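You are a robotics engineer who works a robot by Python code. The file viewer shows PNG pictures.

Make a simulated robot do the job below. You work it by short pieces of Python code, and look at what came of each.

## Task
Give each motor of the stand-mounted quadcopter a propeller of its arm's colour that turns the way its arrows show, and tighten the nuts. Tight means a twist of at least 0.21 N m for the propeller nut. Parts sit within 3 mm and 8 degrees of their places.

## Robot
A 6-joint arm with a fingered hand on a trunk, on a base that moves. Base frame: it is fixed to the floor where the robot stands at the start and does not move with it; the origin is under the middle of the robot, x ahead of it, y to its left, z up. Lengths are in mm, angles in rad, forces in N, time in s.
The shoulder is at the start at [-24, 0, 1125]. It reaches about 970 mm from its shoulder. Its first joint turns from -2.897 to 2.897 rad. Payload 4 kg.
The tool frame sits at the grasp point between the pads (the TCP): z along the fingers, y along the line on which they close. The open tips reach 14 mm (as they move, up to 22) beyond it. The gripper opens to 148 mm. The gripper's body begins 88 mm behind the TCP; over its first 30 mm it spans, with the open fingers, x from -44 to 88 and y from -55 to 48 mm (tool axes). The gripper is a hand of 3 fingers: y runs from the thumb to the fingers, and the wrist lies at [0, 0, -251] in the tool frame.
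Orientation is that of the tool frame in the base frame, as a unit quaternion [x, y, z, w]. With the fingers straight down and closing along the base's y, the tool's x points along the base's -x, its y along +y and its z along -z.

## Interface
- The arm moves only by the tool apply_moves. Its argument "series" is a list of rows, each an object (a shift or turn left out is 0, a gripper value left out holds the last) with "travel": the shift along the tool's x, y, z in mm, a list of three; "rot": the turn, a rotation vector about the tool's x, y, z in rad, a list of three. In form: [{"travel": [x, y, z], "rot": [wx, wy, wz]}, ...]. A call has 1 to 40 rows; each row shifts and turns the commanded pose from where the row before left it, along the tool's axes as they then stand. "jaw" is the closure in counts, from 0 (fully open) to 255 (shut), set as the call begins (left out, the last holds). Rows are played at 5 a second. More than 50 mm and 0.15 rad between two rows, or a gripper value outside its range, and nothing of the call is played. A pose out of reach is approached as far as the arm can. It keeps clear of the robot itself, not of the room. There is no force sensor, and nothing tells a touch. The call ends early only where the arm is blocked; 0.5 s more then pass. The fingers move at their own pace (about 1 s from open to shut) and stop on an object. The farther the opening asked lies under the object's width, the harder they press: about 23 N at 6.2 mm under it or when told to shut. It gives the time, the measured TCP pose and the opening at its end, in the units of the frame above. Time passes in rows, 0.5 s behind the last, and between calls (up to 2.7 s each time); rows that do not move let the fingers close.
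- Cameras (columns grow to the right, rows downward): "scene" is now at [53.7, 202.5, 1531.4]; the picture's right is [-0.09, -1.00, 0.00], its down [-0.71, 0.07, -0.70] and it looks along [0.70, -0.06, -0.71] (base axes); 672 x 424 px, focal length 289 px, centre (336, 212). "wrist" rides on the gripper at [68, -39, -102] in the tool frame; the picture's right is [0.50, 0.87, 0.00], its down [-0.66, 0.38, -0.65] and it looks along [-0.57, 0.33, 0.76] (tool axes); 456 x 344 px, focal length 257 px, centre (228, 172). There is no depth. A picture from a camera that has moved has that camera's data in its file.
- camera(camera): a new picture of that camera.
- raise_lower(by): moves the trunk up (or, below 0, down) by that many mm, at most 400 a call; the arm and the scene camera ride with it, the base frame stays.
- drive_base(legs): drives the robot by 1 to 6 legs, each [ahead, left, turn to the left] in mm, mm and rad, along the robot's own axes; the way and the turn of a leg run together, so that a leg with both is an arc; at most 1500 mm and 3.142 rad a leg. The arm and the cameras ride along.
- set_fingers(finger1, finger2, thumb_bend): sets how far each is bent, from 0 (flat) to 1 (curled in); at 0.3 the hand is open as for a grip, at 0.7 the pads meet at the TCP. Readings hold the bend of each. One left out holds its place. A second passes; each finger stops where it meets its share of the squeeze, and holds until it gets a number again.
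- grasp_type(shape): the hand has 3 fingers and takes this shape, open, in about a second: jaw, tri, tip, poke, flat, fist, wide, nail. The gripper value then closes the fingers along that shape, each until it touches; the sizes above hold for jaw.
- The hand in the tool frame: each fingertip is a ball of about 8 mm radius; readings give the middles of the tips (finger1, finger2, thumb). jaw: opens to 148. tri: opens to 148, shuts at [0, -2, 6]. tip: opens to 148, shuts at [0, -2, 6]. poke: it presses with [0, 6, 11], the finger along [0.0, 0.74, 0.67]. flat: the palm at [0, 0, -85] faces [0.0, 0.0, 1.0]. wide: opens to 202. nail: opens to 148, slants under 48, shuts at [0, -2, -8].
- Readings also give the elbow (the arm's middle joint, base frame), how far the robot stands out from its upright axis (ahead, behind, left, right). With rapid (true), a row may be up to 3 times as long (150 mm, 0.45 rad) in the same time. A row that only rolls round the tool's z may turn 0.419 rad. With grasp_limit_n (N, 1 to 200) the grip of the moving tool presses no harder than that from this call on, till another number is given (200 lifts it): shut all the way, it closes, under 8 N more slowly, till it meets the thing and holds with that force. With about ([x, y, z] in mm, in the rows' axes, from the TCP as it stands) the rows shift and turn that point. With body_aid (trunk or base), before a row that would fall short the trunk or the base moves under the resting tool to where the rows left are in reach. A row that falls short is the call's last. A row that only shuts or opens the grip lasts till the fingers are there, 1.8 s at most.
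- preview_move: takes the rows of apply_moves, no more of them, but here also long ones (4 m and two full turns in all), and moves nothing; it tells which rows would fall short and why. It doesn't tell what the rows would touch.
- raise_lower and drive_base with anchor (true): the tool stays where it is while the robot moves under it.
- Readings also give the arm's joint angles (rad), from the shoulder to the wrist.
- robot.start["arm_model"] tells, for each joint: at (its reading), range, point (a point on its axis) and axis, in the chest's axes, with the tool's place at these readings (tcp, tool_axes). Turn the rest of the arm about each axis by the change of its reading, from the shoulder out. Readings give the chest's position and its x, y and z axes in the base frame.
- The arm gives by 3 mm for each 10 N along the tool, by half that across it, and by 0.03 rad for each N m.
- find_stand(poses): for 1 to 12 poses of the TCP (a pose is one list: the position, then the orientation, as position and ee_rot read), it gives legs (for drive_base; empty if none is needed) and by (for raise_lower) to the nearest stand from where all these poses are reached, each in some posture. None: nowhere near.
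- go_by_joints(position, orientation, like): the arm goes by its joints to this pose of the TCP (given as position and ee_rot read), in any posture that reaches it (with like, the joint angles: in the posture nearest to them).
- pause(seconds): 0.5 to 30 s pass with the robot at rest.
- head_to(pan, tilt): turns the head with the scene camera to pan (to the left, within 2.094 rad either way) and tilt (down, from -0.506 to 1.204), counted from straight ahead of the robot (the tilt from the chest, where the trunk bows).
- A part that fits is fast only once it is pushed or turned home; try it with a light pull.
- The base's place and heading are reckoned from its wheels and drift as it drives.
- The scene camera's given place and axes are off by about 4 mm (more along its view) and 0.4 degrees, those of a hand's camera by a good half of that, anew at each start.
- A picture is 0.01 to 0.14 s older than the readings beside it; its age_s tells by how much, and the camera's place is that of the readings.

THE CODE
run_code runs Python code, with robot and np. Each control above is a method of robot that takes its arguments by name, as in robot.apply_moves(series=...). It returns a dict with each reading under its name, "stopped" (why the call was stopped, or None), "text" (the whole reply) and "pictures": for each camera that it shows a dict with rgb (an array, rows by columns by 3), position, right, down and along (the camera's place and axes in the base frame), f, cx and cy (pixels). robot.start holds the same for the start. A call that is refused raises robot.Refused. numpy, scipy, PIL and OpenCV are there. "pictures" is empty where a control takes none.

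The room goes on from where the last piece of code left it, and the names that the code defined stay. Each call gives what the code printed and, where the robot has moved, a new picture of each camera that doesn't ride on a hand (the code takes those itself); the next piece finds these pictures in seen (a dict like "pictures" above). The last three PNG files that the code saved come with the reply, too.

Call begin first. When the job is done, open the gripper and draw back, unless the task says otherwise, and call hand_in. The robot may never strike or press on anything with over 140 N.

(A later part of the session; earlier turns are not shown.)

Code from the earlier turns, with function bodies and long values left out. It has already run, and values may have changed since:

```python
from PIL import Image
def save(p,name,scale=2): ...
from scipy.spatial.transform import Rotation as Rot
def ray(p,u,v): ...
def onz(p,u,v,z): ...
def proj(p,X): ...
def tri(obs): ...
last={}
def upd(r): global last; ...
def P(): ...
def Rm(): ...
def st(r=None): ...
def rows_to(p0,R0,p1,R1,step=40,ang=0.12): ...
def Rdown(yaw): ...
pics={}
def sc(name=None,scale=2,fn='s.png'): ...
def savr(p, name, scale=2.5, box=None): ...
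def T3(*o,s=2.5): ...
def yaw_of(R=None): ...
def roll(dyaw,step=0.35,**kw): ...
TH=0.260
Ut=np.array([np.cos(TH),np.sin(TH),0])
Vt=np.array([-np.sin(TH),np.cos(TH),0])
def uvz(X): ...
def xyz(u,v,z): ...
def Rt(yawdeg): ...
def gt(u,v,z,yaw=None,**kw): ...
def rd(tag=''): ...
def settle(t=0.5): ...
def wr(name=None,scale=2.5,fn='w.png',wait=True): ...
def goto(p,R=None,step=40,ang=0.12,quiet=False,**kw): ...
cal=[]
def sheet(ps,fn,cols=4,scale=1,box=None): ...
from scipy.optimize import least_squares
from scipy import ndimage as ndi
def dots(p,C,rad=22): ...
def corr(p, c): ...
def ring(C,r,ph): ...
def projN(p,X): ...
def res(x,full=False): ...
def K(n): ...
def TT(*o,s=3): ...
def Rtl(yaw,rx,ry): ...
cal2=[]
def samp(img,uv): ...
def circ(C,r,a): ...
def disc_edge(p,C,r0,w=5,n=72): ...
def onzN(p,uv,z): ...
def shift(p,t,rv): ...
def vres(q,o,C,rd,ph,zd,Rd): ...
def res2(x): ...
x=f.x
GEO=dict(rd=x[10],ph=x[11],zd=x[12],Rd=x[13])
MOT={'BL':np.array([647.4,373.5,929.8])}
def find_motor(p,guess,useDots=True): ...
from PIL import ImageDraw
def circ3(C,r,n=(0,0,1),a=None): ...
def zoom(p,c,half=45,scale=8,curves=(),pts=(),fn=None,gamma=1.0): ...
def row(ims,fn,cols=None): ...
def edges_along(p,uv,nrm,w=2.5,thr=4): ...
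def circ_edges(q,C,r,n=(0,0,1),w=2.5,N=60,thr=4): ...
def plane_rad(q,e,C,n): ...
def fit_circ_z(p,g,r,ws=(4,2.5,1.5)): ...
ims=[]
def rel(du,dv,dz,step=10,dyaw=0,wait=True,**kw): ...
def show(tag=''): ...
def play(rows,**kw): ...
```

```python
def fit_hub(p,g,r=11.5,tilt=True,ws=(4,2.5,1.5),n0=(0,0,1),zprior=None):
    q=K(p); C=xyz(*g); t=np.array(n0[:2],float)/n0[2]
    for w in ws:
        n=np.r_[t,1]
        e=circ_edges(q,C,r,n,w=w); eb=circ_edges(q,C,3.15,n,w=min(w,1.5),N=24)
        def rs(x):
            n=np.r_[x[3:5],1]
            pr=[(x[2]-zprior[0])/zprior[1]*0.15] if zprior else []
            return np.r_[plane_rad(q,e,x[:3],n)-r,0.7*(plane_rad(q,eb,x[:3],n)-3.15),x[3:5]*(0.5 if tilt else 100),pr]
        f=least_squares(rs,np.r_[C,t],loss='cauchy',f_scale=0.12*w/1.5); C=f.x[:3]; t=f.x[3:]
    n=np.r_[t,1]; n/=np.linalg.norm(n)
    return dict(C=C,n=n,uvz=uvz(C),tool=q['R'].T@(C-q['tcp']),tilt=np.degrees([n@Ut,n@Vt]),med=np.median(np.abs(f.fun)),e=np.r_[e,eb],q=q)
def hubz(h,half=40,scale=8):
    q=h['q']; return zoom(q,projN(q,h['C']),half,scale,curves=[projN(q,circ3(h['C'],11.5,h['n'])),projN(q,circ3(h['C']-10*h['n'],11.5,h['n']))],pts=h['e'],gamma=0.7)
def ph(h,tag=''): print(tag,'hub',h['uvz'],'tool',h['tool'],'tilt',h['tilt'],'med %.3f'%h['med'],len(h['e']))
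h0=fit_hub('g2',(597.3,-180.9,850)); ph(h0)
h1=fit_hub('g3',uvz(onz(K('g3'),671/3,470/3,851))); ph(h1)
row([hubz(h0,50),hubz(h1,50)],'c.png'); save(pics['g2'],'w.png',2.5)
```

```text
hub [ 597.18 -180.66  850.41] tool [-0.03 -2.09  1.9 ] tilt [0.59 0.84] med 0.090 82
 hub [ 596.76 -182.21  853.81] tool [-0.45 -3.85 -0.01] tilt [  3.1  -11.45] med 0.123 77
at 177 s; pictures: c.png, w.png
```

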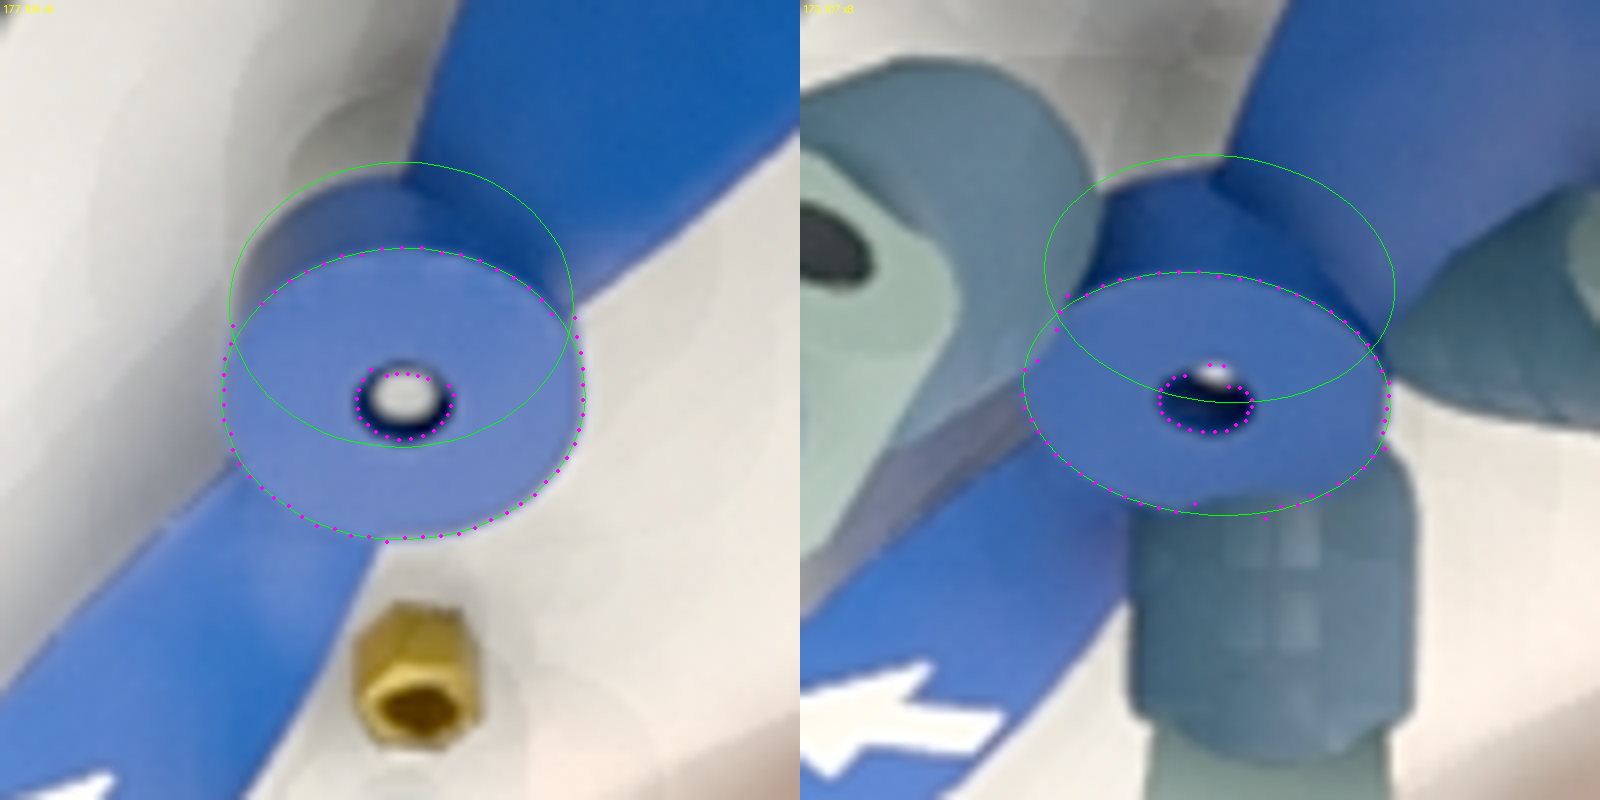

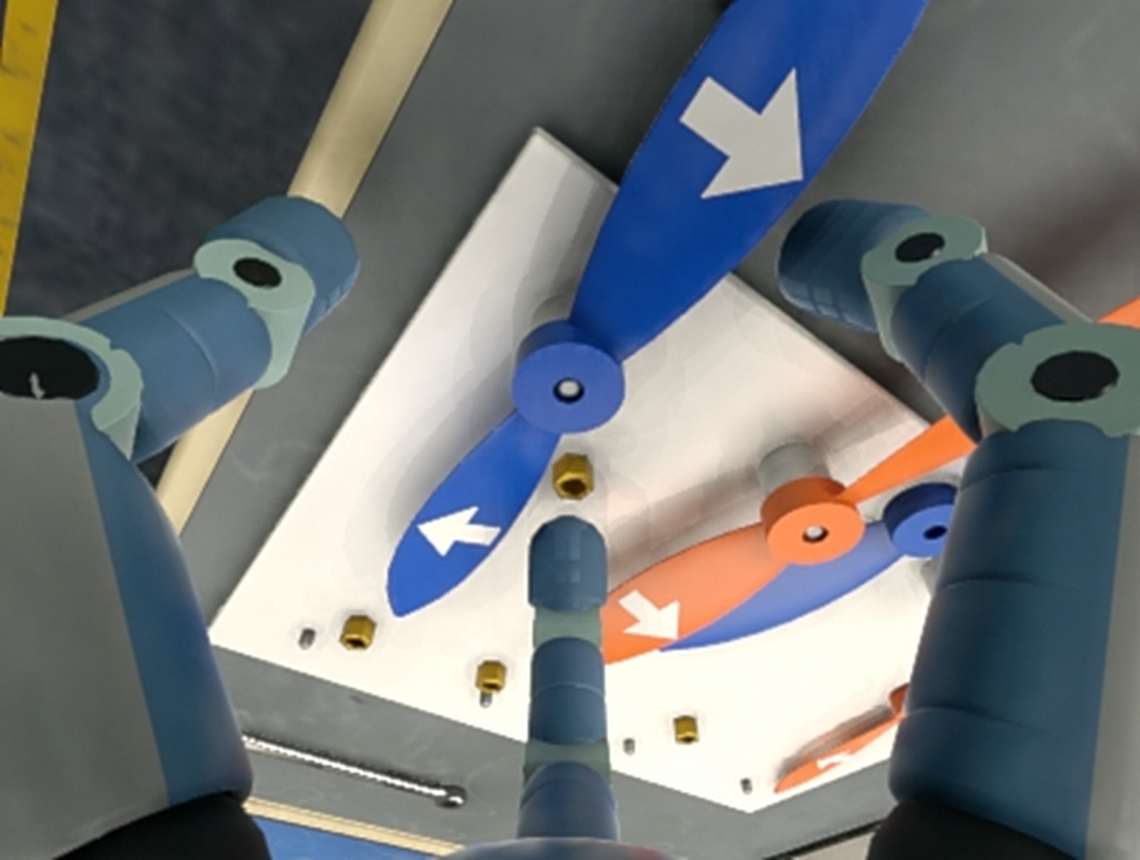

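```python
def ballcurves(q,r=8):
    out=[]
    for t in q['tips']:
        X=q['tcp']+q['R']@t; d=X-q['position']; out.append(projN(q,circ3(X,r,d)))
    return out
q=K('g3'); i1=zoom(q,(228,157),70,5,curves=ballcurves(q),gamma=0.7)
q=K(pics['sh_nail'][1]); i2=zoom(q,(228,157),70,5,curves=ballcurves(q),gamma=0.7)
q=K(pics['sh_tip'][1]); i3=zoom(q,(228,157),70,5,curves=ballcurves(q),gamma=0.7)
q=K(pics['sh_tip'][3]); i4=zoom(q,(228,157),70,5,curves=ballcurves(q),gamma=0.7)
row([i1,i2,i3,i4],'c.png',2)
play([{}]*5,jaw=190); settle(); play([{}]*5,jaw=130); show(); wr('g4',2.5)
h=fit_hub('g4',(597.3,-180.9,850)); ph(h)
```

```text
TCP [ 599.74 -180.96  852.9 ] yaw -84.5 tilt uv [-0.01 -0.16] open 72.6 tips [[38.5, 21.2, 5.6], [-37.6, 21.5, 5.9], [0.5, -43.8, 6.2]] t 181.5
 hub [ 596.85 -181.3   849.64] tool [-0.05 -2.9   3.26] tilt [0.39 1.23] med 0.063 80
at 182 s; pictures: scene, c.png, w.png
```

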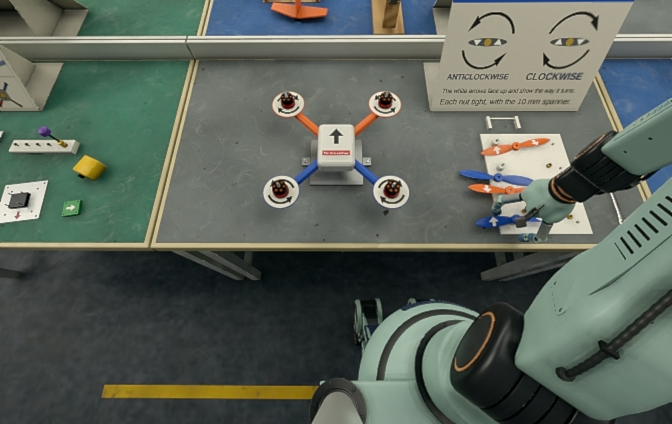

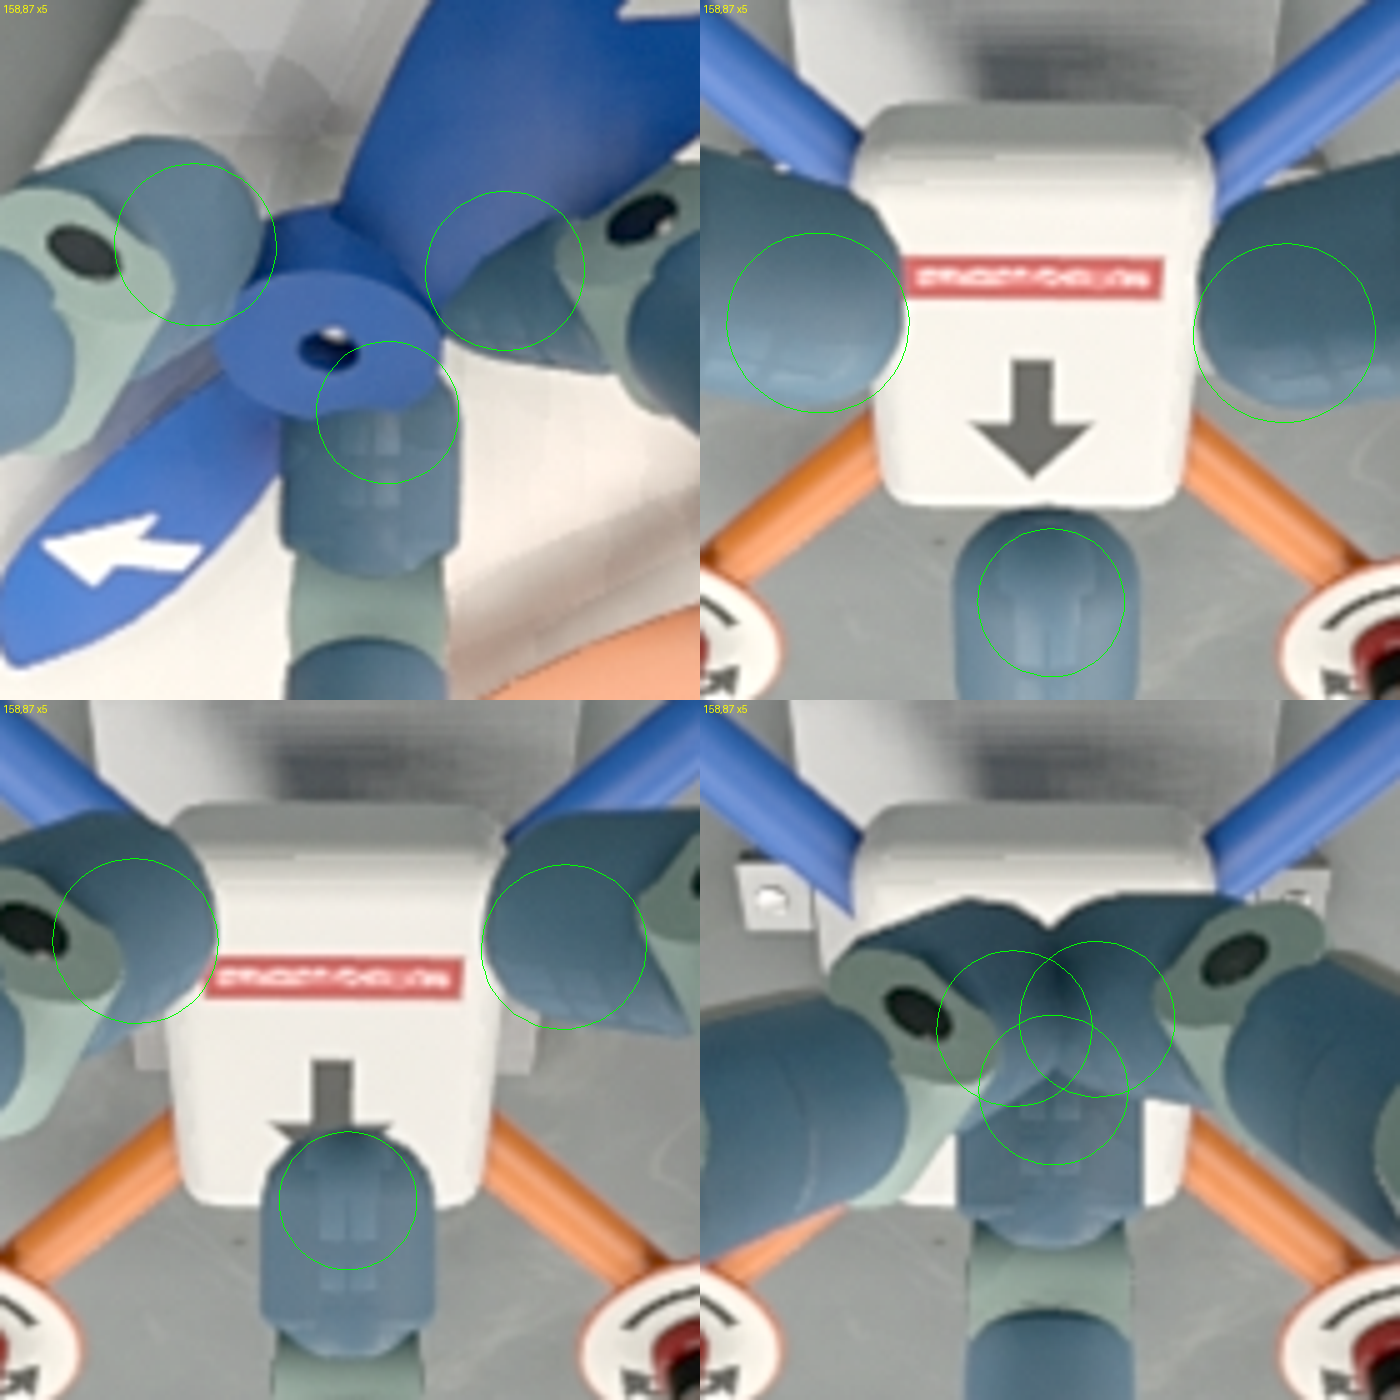

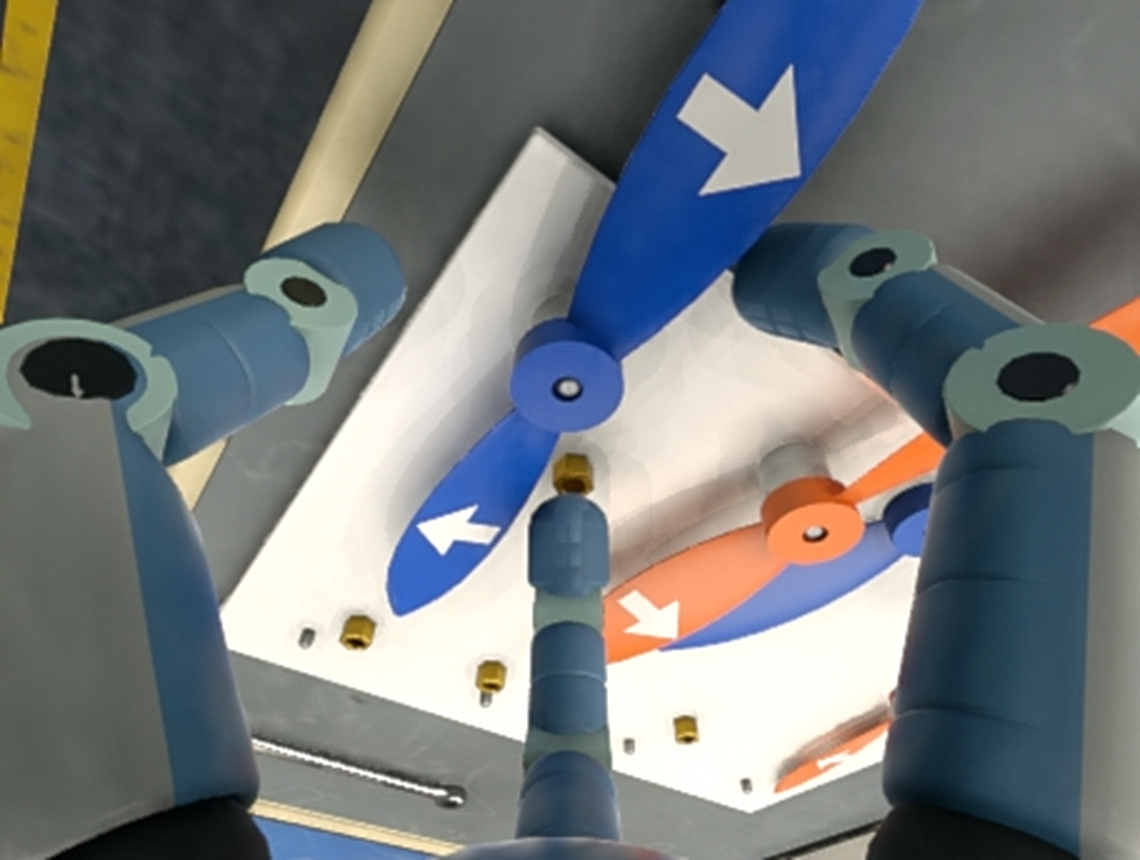

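```python
rel(-2.5,-0.2,3.4,dyaw=-12); show(); wr('g5',fn=None,wait=False); h0=fit_hub('g5',(597.3,-180.9,850)); ph(h0)
play([{}]*6,jaw=255,grasp_limit_n=5); settle(1); show(); wr('g6',2.5,wait=False)
h1=fit_hub('g6',h0['uvz']); ph(h1)
row([hubz(h0,50),hubz(h1,50)],'c.png')
```

```text
TCP [ 596.07 -181.13  856.9 ] yaw -96.5 tilt uv [-0.28 -0.19] open 72.6 tips [[38.5, 21.2, 5.6], [-37.6, 21.5, 5.9], [0.5, -43.8, 6.2]] t 183.3
 hub [ 596.09 -181.93  849.35] tool [-0.77  0.14  7.55] tilt [1.   1.81] med 0.079 82
 TCP [ 598.97 -181.9   855.8 ] yaw -96.6 tilt uv [-0.06 -0.32] open 13.0 tips [[11.7, 11.0, 7.9], [-11.3, 10.3, 6.1], [-0.4, -17.6, 6.1]] t 187.8
 hub [ 595.41 -182.63  849.02] tool [-1.1  -3.45  6.79] tilt [ 1.54 -0.04] med 0.112 74
at 188 s; pictures: scene, w.png, c.png
```

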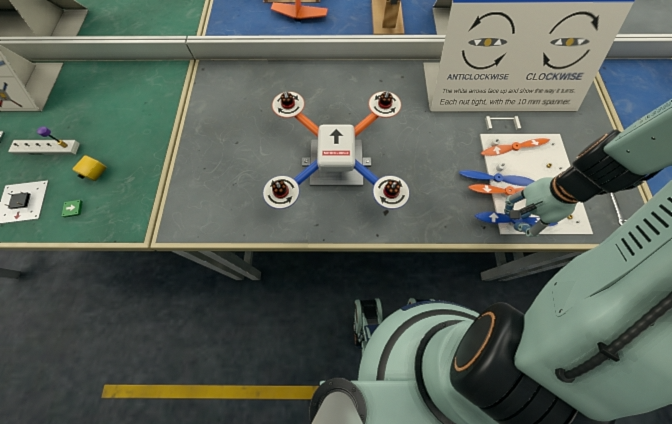

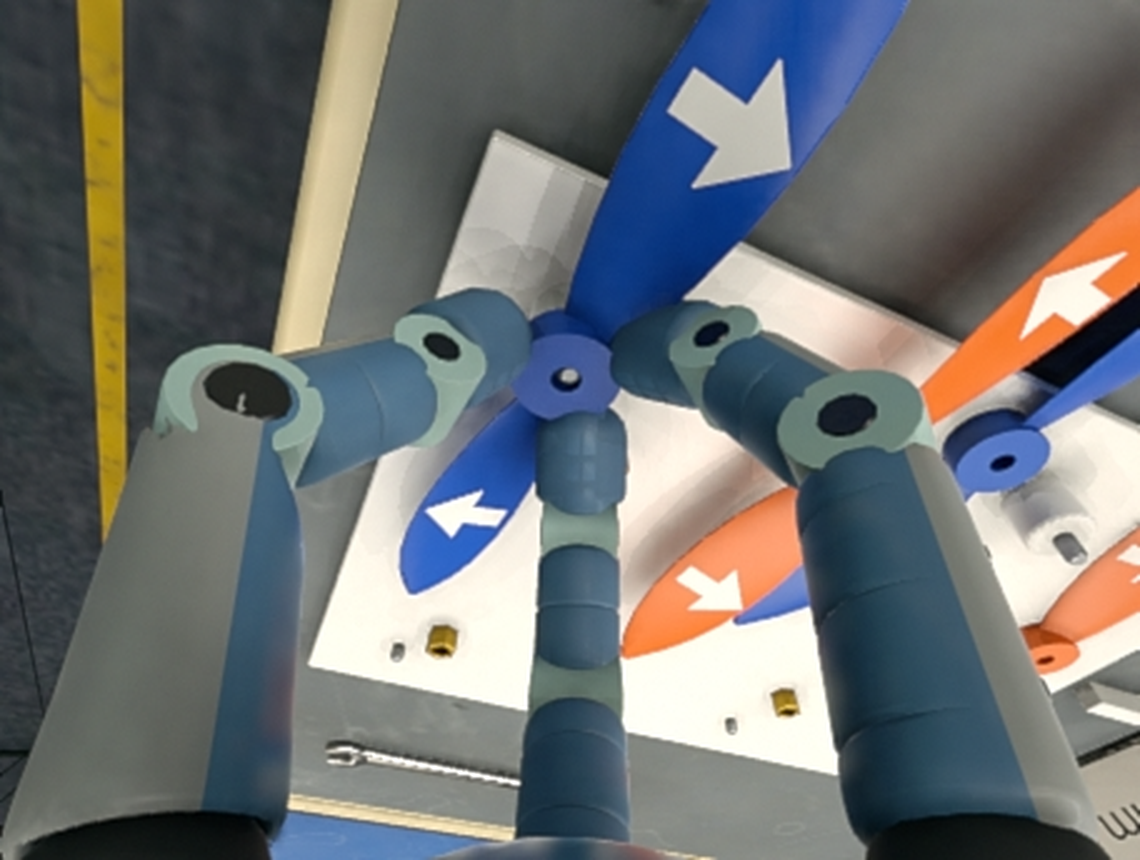

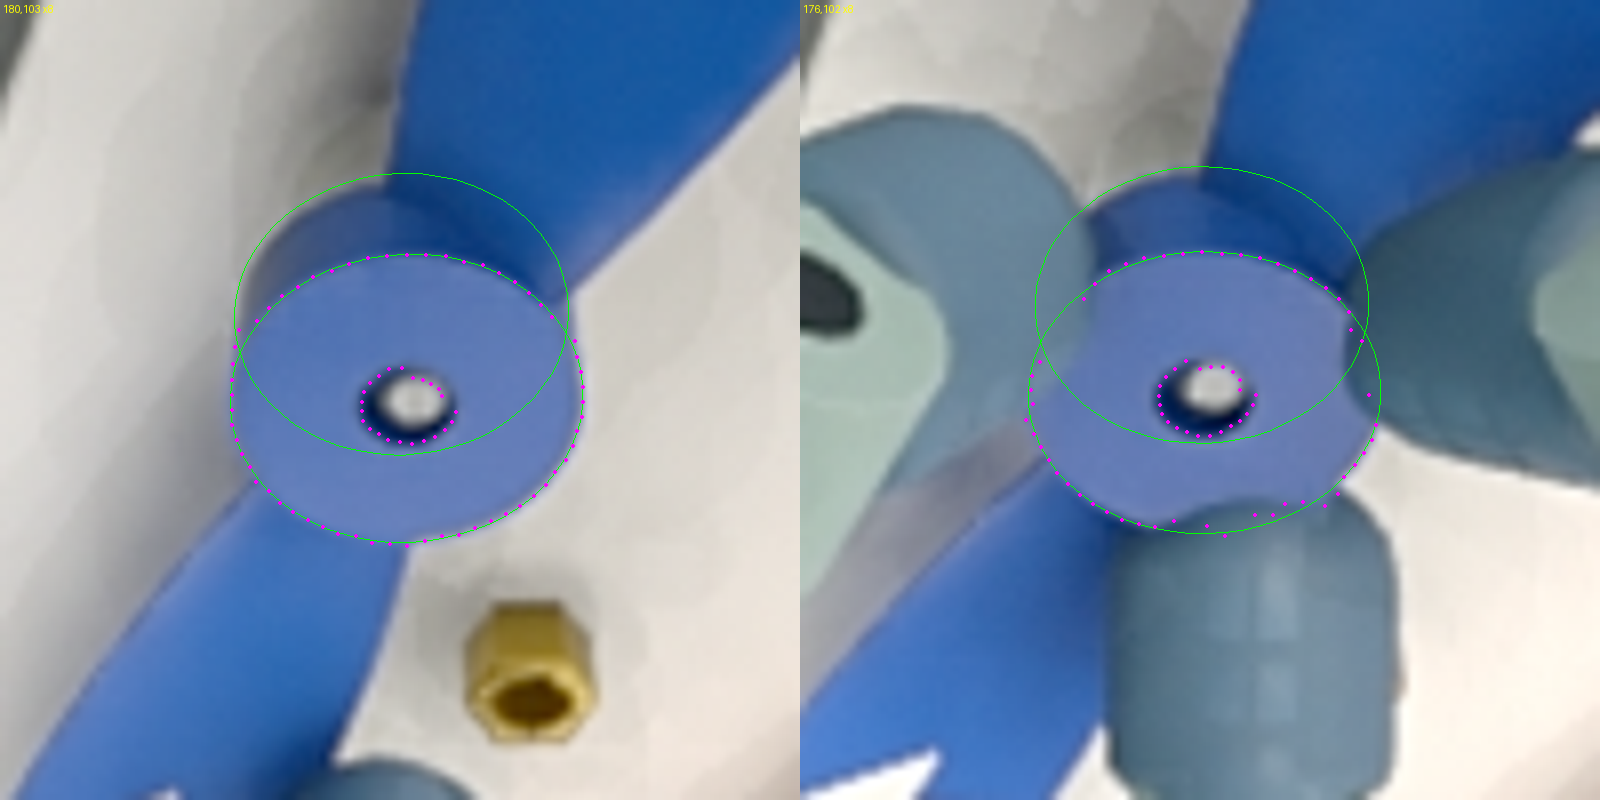

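```python
def chk(h,name=None,fn=None,tag=''):
    p=wr(name,fn=fn,wait=False); g=uvz(p['tcp']+p['R']@h['tool'])
    n0=p['R']@h['q']['R'].T@h['n']
    h2=fit_hub(p,g,n0=n0); ph(h2,tag); return h2
rel(2.5,-0.3,0); show(); h2=chk(h1)
rel(0,0,4,step=2); show(); h3=chk(h2,fn='w.png')
row([hubz(h2,50),hubz(h3,50)],'c.png')
```

```text
TCP [ 599.27 -181.15  857.  ] yaw -96.5 tilt uv [-0.03 -0.16] open 13.5 tips [[12.9, 10.7, 8.4], [-11.5, 9.1, 6.9], [-0.4, -17.6, 6.1]] t 188.8
 hub [ 596.51 -182.35  849.76] tool [-1.49 -2.6   7.24] tilt [ 1.14 -0.61] med 0.120 72
 TCP [ 599.25 -182.39  860.1 ] yaw -96.5 tilt uv [-0.03 -0.16] open 13.8 tips [[11.9, 8.7, 8.0], [-10.3, 9.5, 7.2], [-0.5, -18.9, 5.3]] t 190.1
 hub [ 596.79 -182.1   854.04] tool [ 0.02 -2.48  6.06] tilt [-1.05 -1.46] med 0.124 74
at 190 s; pictures: scene, w.png, c.png
```

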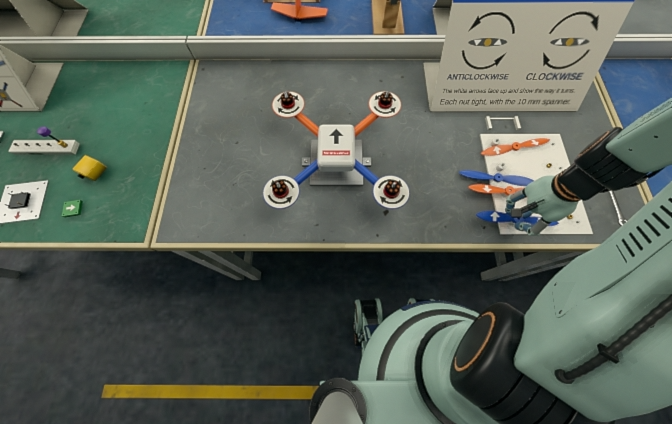

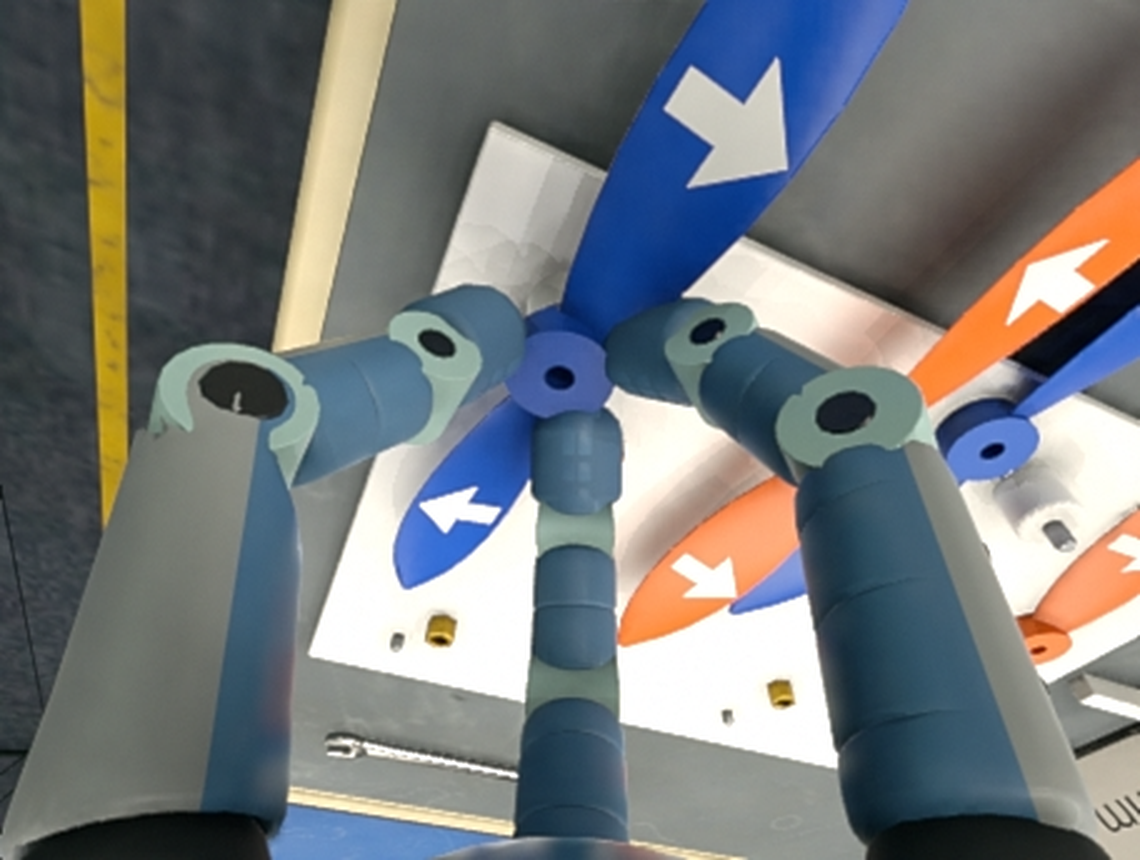

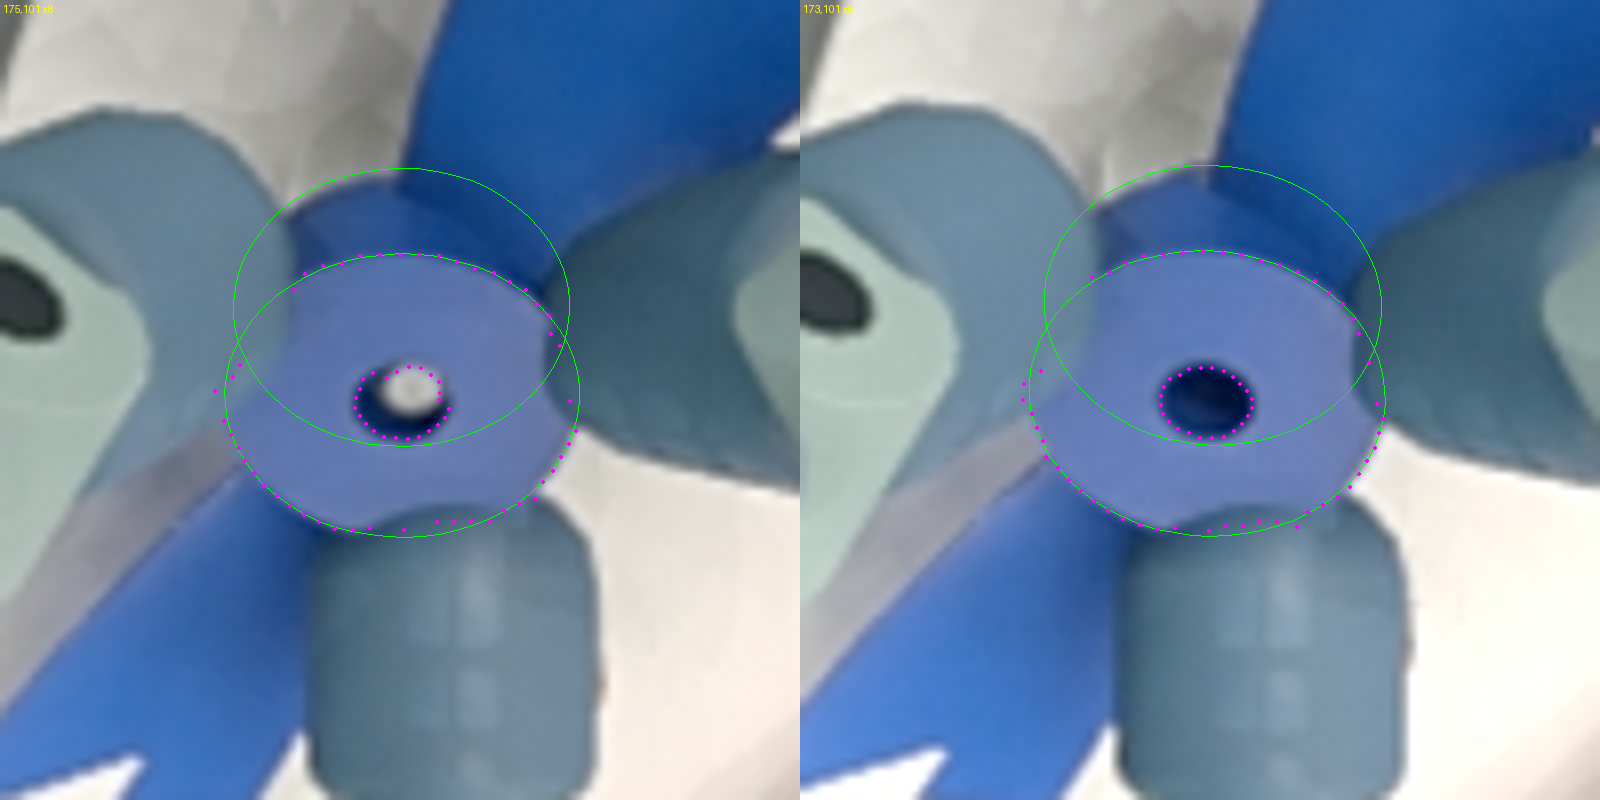

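```python
ps=[p for p in list(pics.values())+cal+cal2 if isinstance(p,dict) and 'tips' in p]
cs=np.array([p['R'].T@(p['position']-p['tcp']) for p in ps]); print(cs.mean(0),cs.std(0),np.median(cs,0))
Ms=np.array([p['R'].T@np.array([p['right'],p['down'],p['along']]).T for p in ps]); M0=Ms.mean(0); U_,_,V_=np.linalg.svd(M0); M0=U_@V_; c0=np.median(cs,0); print(np.round(M0,4).tolist())
def fixpose(p):
    M=np.array([p['right'],p['down'],p['along']]).T; U_,_,V_=np.linalg.svd(M); M=U_@V_
    p['R']=M@M0.T; p['tcp']=p['position']-p['R']@c0; return p
_wr=wr
def wr(name=None,scale=2.5,fn='w.png',wait=True): return fixpose(_wr(name,scale,fn,wait))
rel(0,0,10,step=2); show(); h4=chk(h3)
settle(3); h5=chk(h4)
rel(0,0,40,step=8); h6=chk(h5,fn='w.png')
```

```text
[  67.94  -40.   -100.44] [0.98 1.15 0.97] [  68.1   -40.43 -100.57]
[[0.5002, -0.6555, -0.5658], [0.8659, 0.3785, 0.3271], [-0.0002, -0.6535, 0.7569]]
 TCP [ 597.97 -180.6   870.4 ] yaw -96.5 tilt uv [-0.19 -0.13] open 13.3 tips [[11.9, 8.7, 8.0], [-10.8, 8.1, 6.7], [0.2, -18.9, 7.0]] t 191.7
 hub [ 594.69 -181.47  863.98] tool [ 0.12 -4.23  6.69] tilt [-1.62 -1.69] med 0.128 73
 hub [ 594.79 -181.59  863.27] tool [-0.   -4.09  6.88] tilt [ 0.49 -0.78] med 0.111 68
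 hub [ 595.18 -181.91  903.41] tool [-0.54 -3.78  7.75] tilt [0.03 0.12] med 0.105 74
at 197 s; pictures: scene, w.png
```

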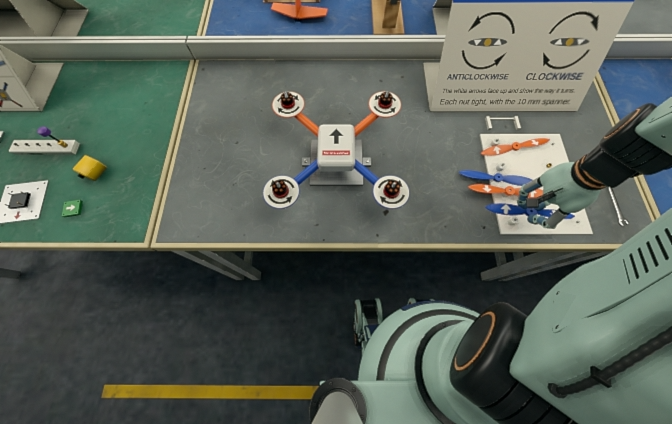

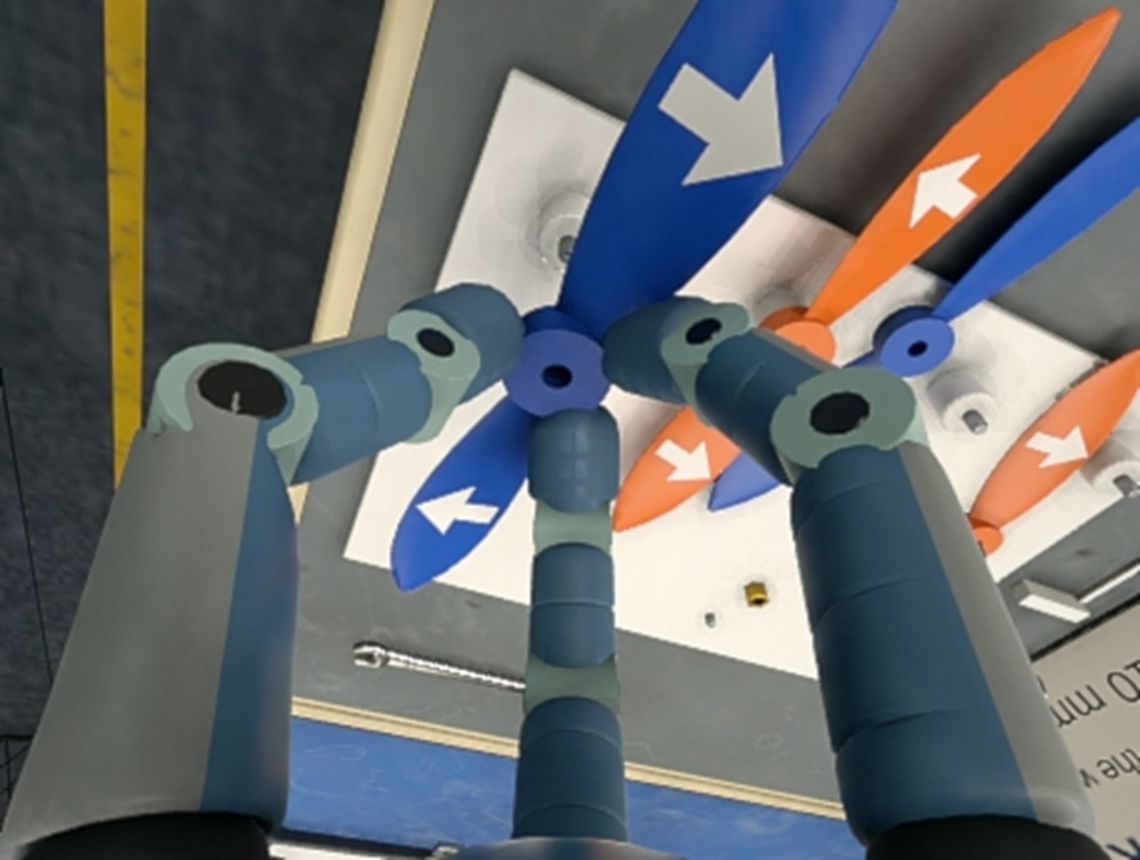

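```python
ims=[]
for p in [cal2[7],cal2[8],cal[6],cal[3]]:
    C,ne,nd,m=find_motor(p,MOT['BL'],useDots=False); q=K(p); X=xyz(*C)
    ims.append(zoom(q,projN(q,X+[0,0,10]),25,12,curves=[projN(q,circ3(X+[0,0,19],3)),projN(q,circ3(X,3)),projN(q,circ3(X,15.5))],gamma=0.7))
row(ims,'c.png',2)
gt(600,-181,1000,step=20)
gt(647.5,123.5,1000,step=30)
show()
rel(0,0,-15); p=wr('i1',2.5,wait=False); h=chk(h6); print(find_motor(p,MOT['BR']))
```

```text
at [ 599.55 -180.5  1001.  ] err [-0.45  0.5   1.  ] ang [0. 0. 0.] t 198.6
at [647.98 124.09 999.2 ] err [ 0.48  0.59 -0.8 ] ang [-0.09  0.07  0.  ] t 201.7
 TCP [647.98 124.09 999.2 ] yaw -96.5 tilt uv [-0.28 -0.19] open 13.1 tips [[11.9, 8.7, 8.0], [-11.7, 8.0, 7.7], [0.3, -19.0, 6.5]] t 201.7
 hub [644.51 123.61 979.49] tool [ 0.14 -3.98  6.48] tilt [-0.08 -0.94] med 0.120 67
(array([644.31, 123.35, 929.73]), 30, 2, np.float64(0.1405550999827767))
at 203 s; pictures: scene, c.png, w.png
```

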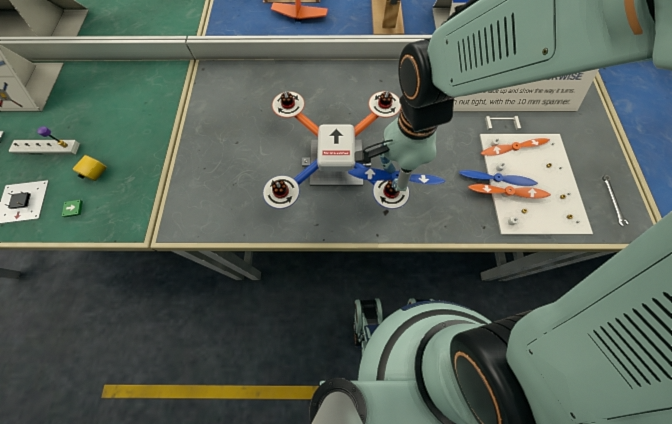

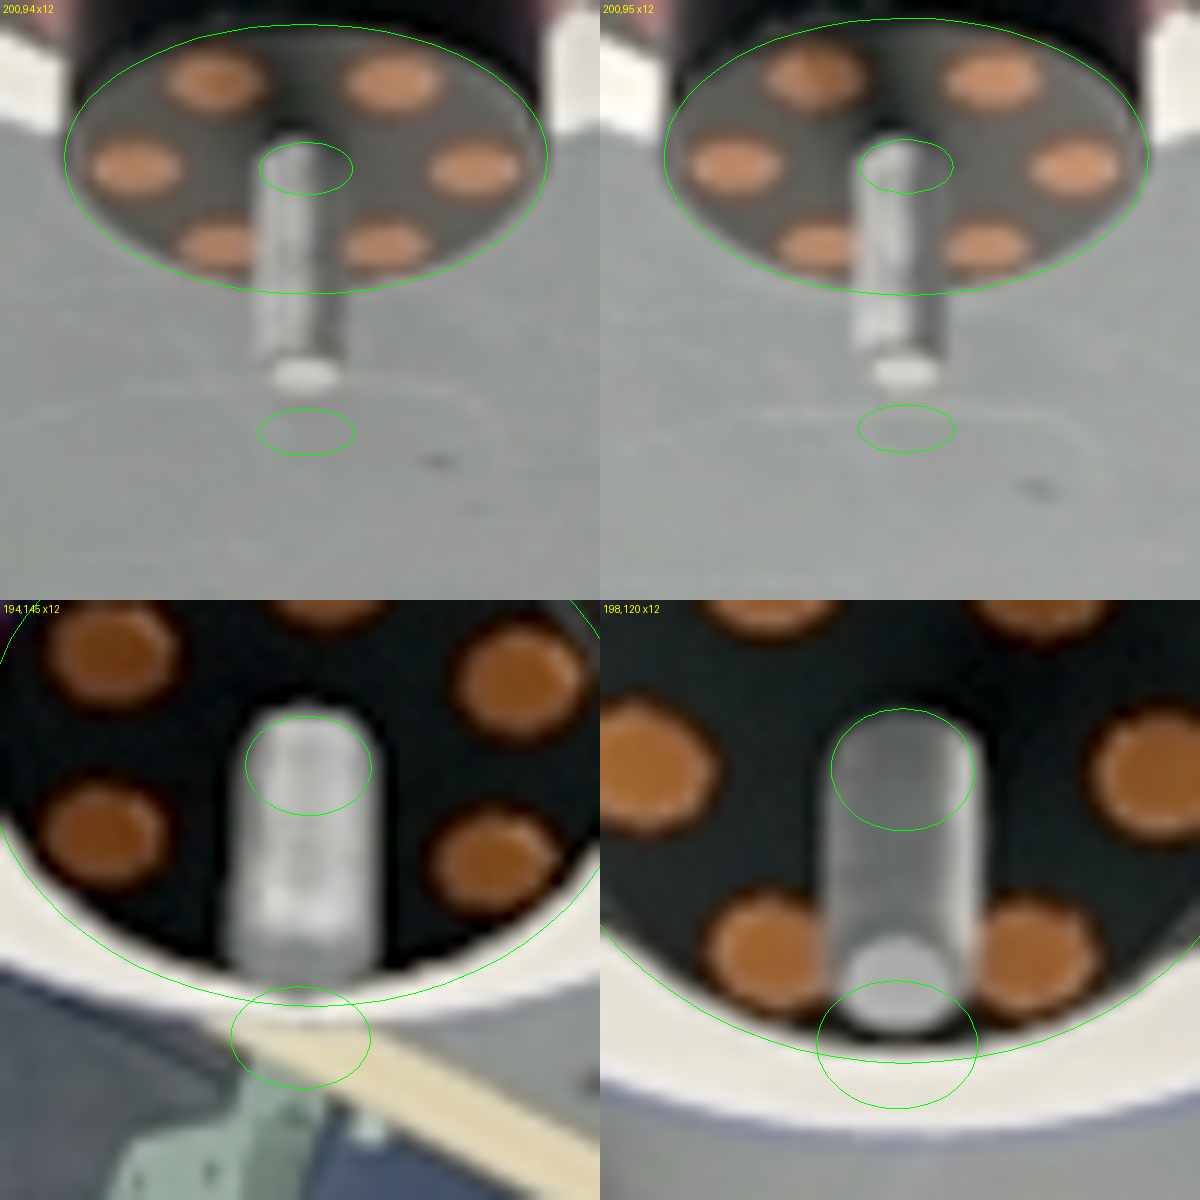

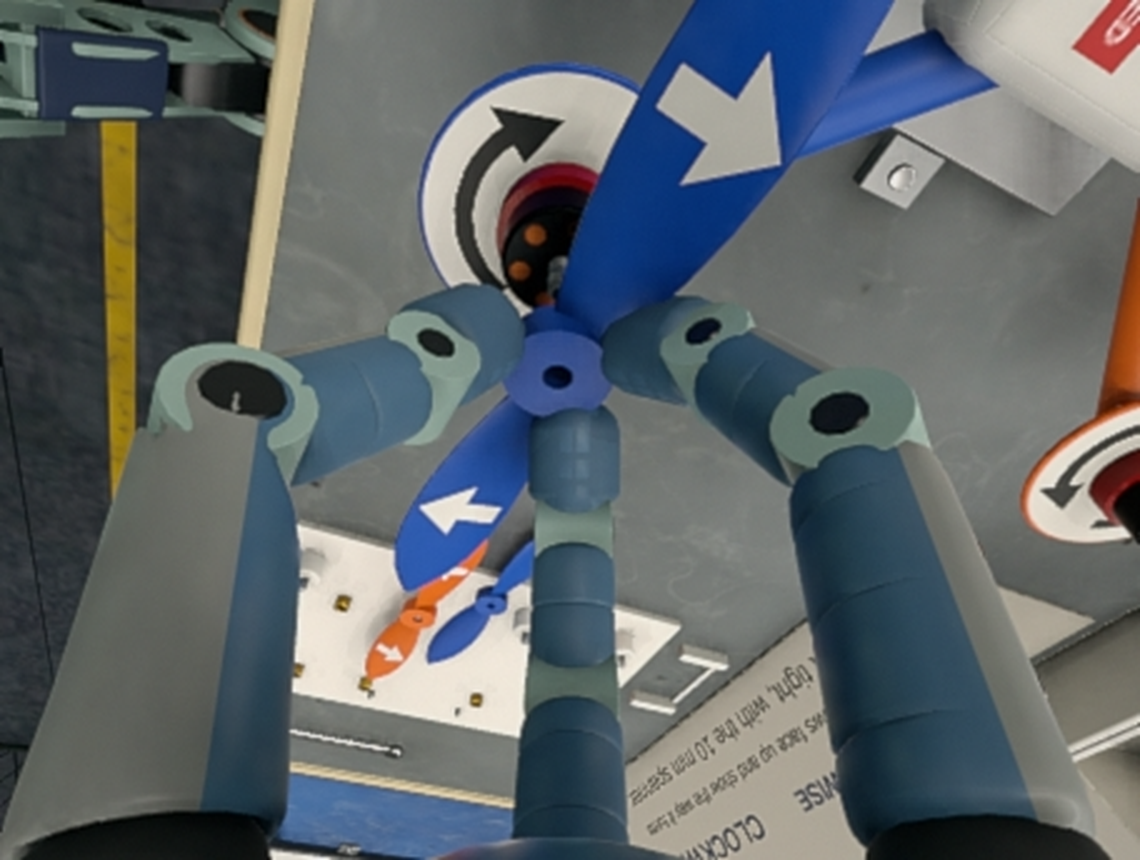

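```python
def hub_vs_motor(h,key,fn=None,name=None):
    p=wr(name,fn=fn,wait=False); g=uvz(p['tcp']+p['R']@h['tool']); n0=p['R']@h['q']['R'].T@h['n']
    h2=fit_hub(p,g,n0=n0); M,ne,nd,m=find_motor(p,MOT[key])
    print('hub-motor',h2['uvz']-M,'tool',h2['tool'],'tilt',h2['tilt'],'| motor',M,ne,nd,'%.2f'%m)
    h2['M']=M; return h2
rel(-0.2,-0.25,-22,step=6); h=hub_vs_motor(h,'BR','w.png'); hs=[h]
for i in range(2): h=hub_vs_motor(h,'BR'); hs.append(h)
```

```text
hub-motor [ 0.08  0.42 26.68] tool [ 0.34 -4.13  6.17] tilt [ 0.1  -1.46] | motor [644.28 124.07 930.95] 28 1 0.20
hub-motor [ 0.02  0.56 26.88] tool [ 0.48 -4.21  5.98] tilt [ 0.49 -1.63] | motor [644.28 124.07 930.94] 28 1 0.19
hub-motor [ 0.03  0.55 26.85] tool [ 0.47 -4.19  6.  ] tilt [ 0.55 -1.72] | motor [644.28 124.07 930.95] 28 1 0.19
at 205 s; pictures: scene, w.png
```

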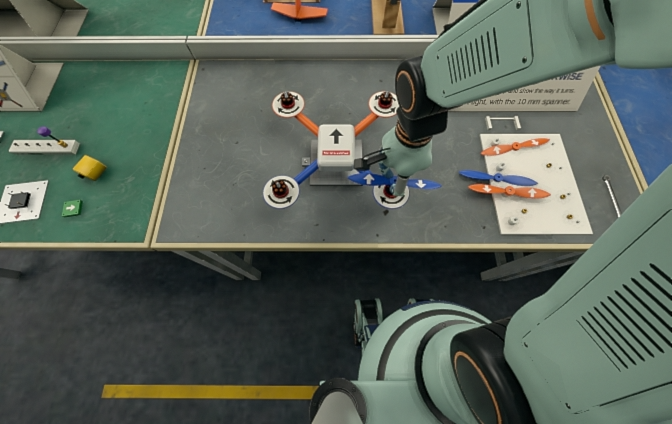

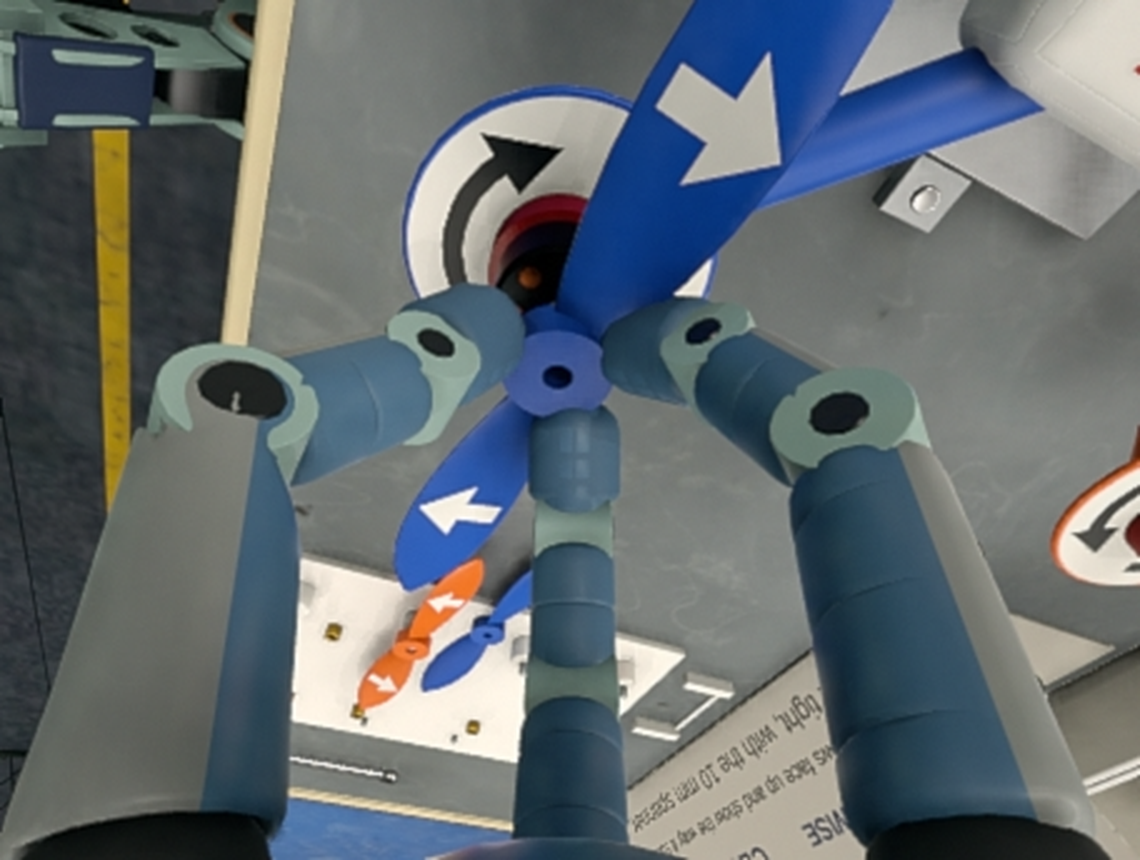

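```python
def pix(h): return projN(h['q'],h['C'])
print(pix(h))
for dz in (-3,-2,-2,-2):
    rel(0,-0.05,dz,step=1); h=hub_vs_motor(h,'BR','w.png'); print('   pix',pix(h))
    if abs(pix(h)[1]-pix(hs[0])[1])>1.2: break
```

```text
[223.15 150.9 ]
hub-motor [ 0.18 -0.14 23.73] tool [ 0.33 -4.11  6.21] tilt [ 0.17 -1.51] | motor [645.34 123.19 930.38] 31 0 0.25
   pix [223.16 150.92]
hub-motor [ 0.19 -0.25 21.25] tool [ 0.16 -4.01  6.47] tilt [ 0.01 -1.18] | motor [644.56 124.25 931.87] 28 0 0.14
   pix [223.19 150.93]
hub-motor [ 0.31 -0.65 19.06] tool [-0.2  -3.84  6.97] tilt [-0.43 -0.63] | motor [645.89 122.45 929.33] 29 0 0.15
   pix [223.13 150.98]
hub-motor [ 0.37 -0.4  16.85] tool [-0.09 -3.96  6.82] tilt [-0.52 -0.78] | motor [644.53 123.53 929.2 ] 27 0 0.09
   pix [223.03 150.91]
at 210 s; pictures: scene, w.png
```

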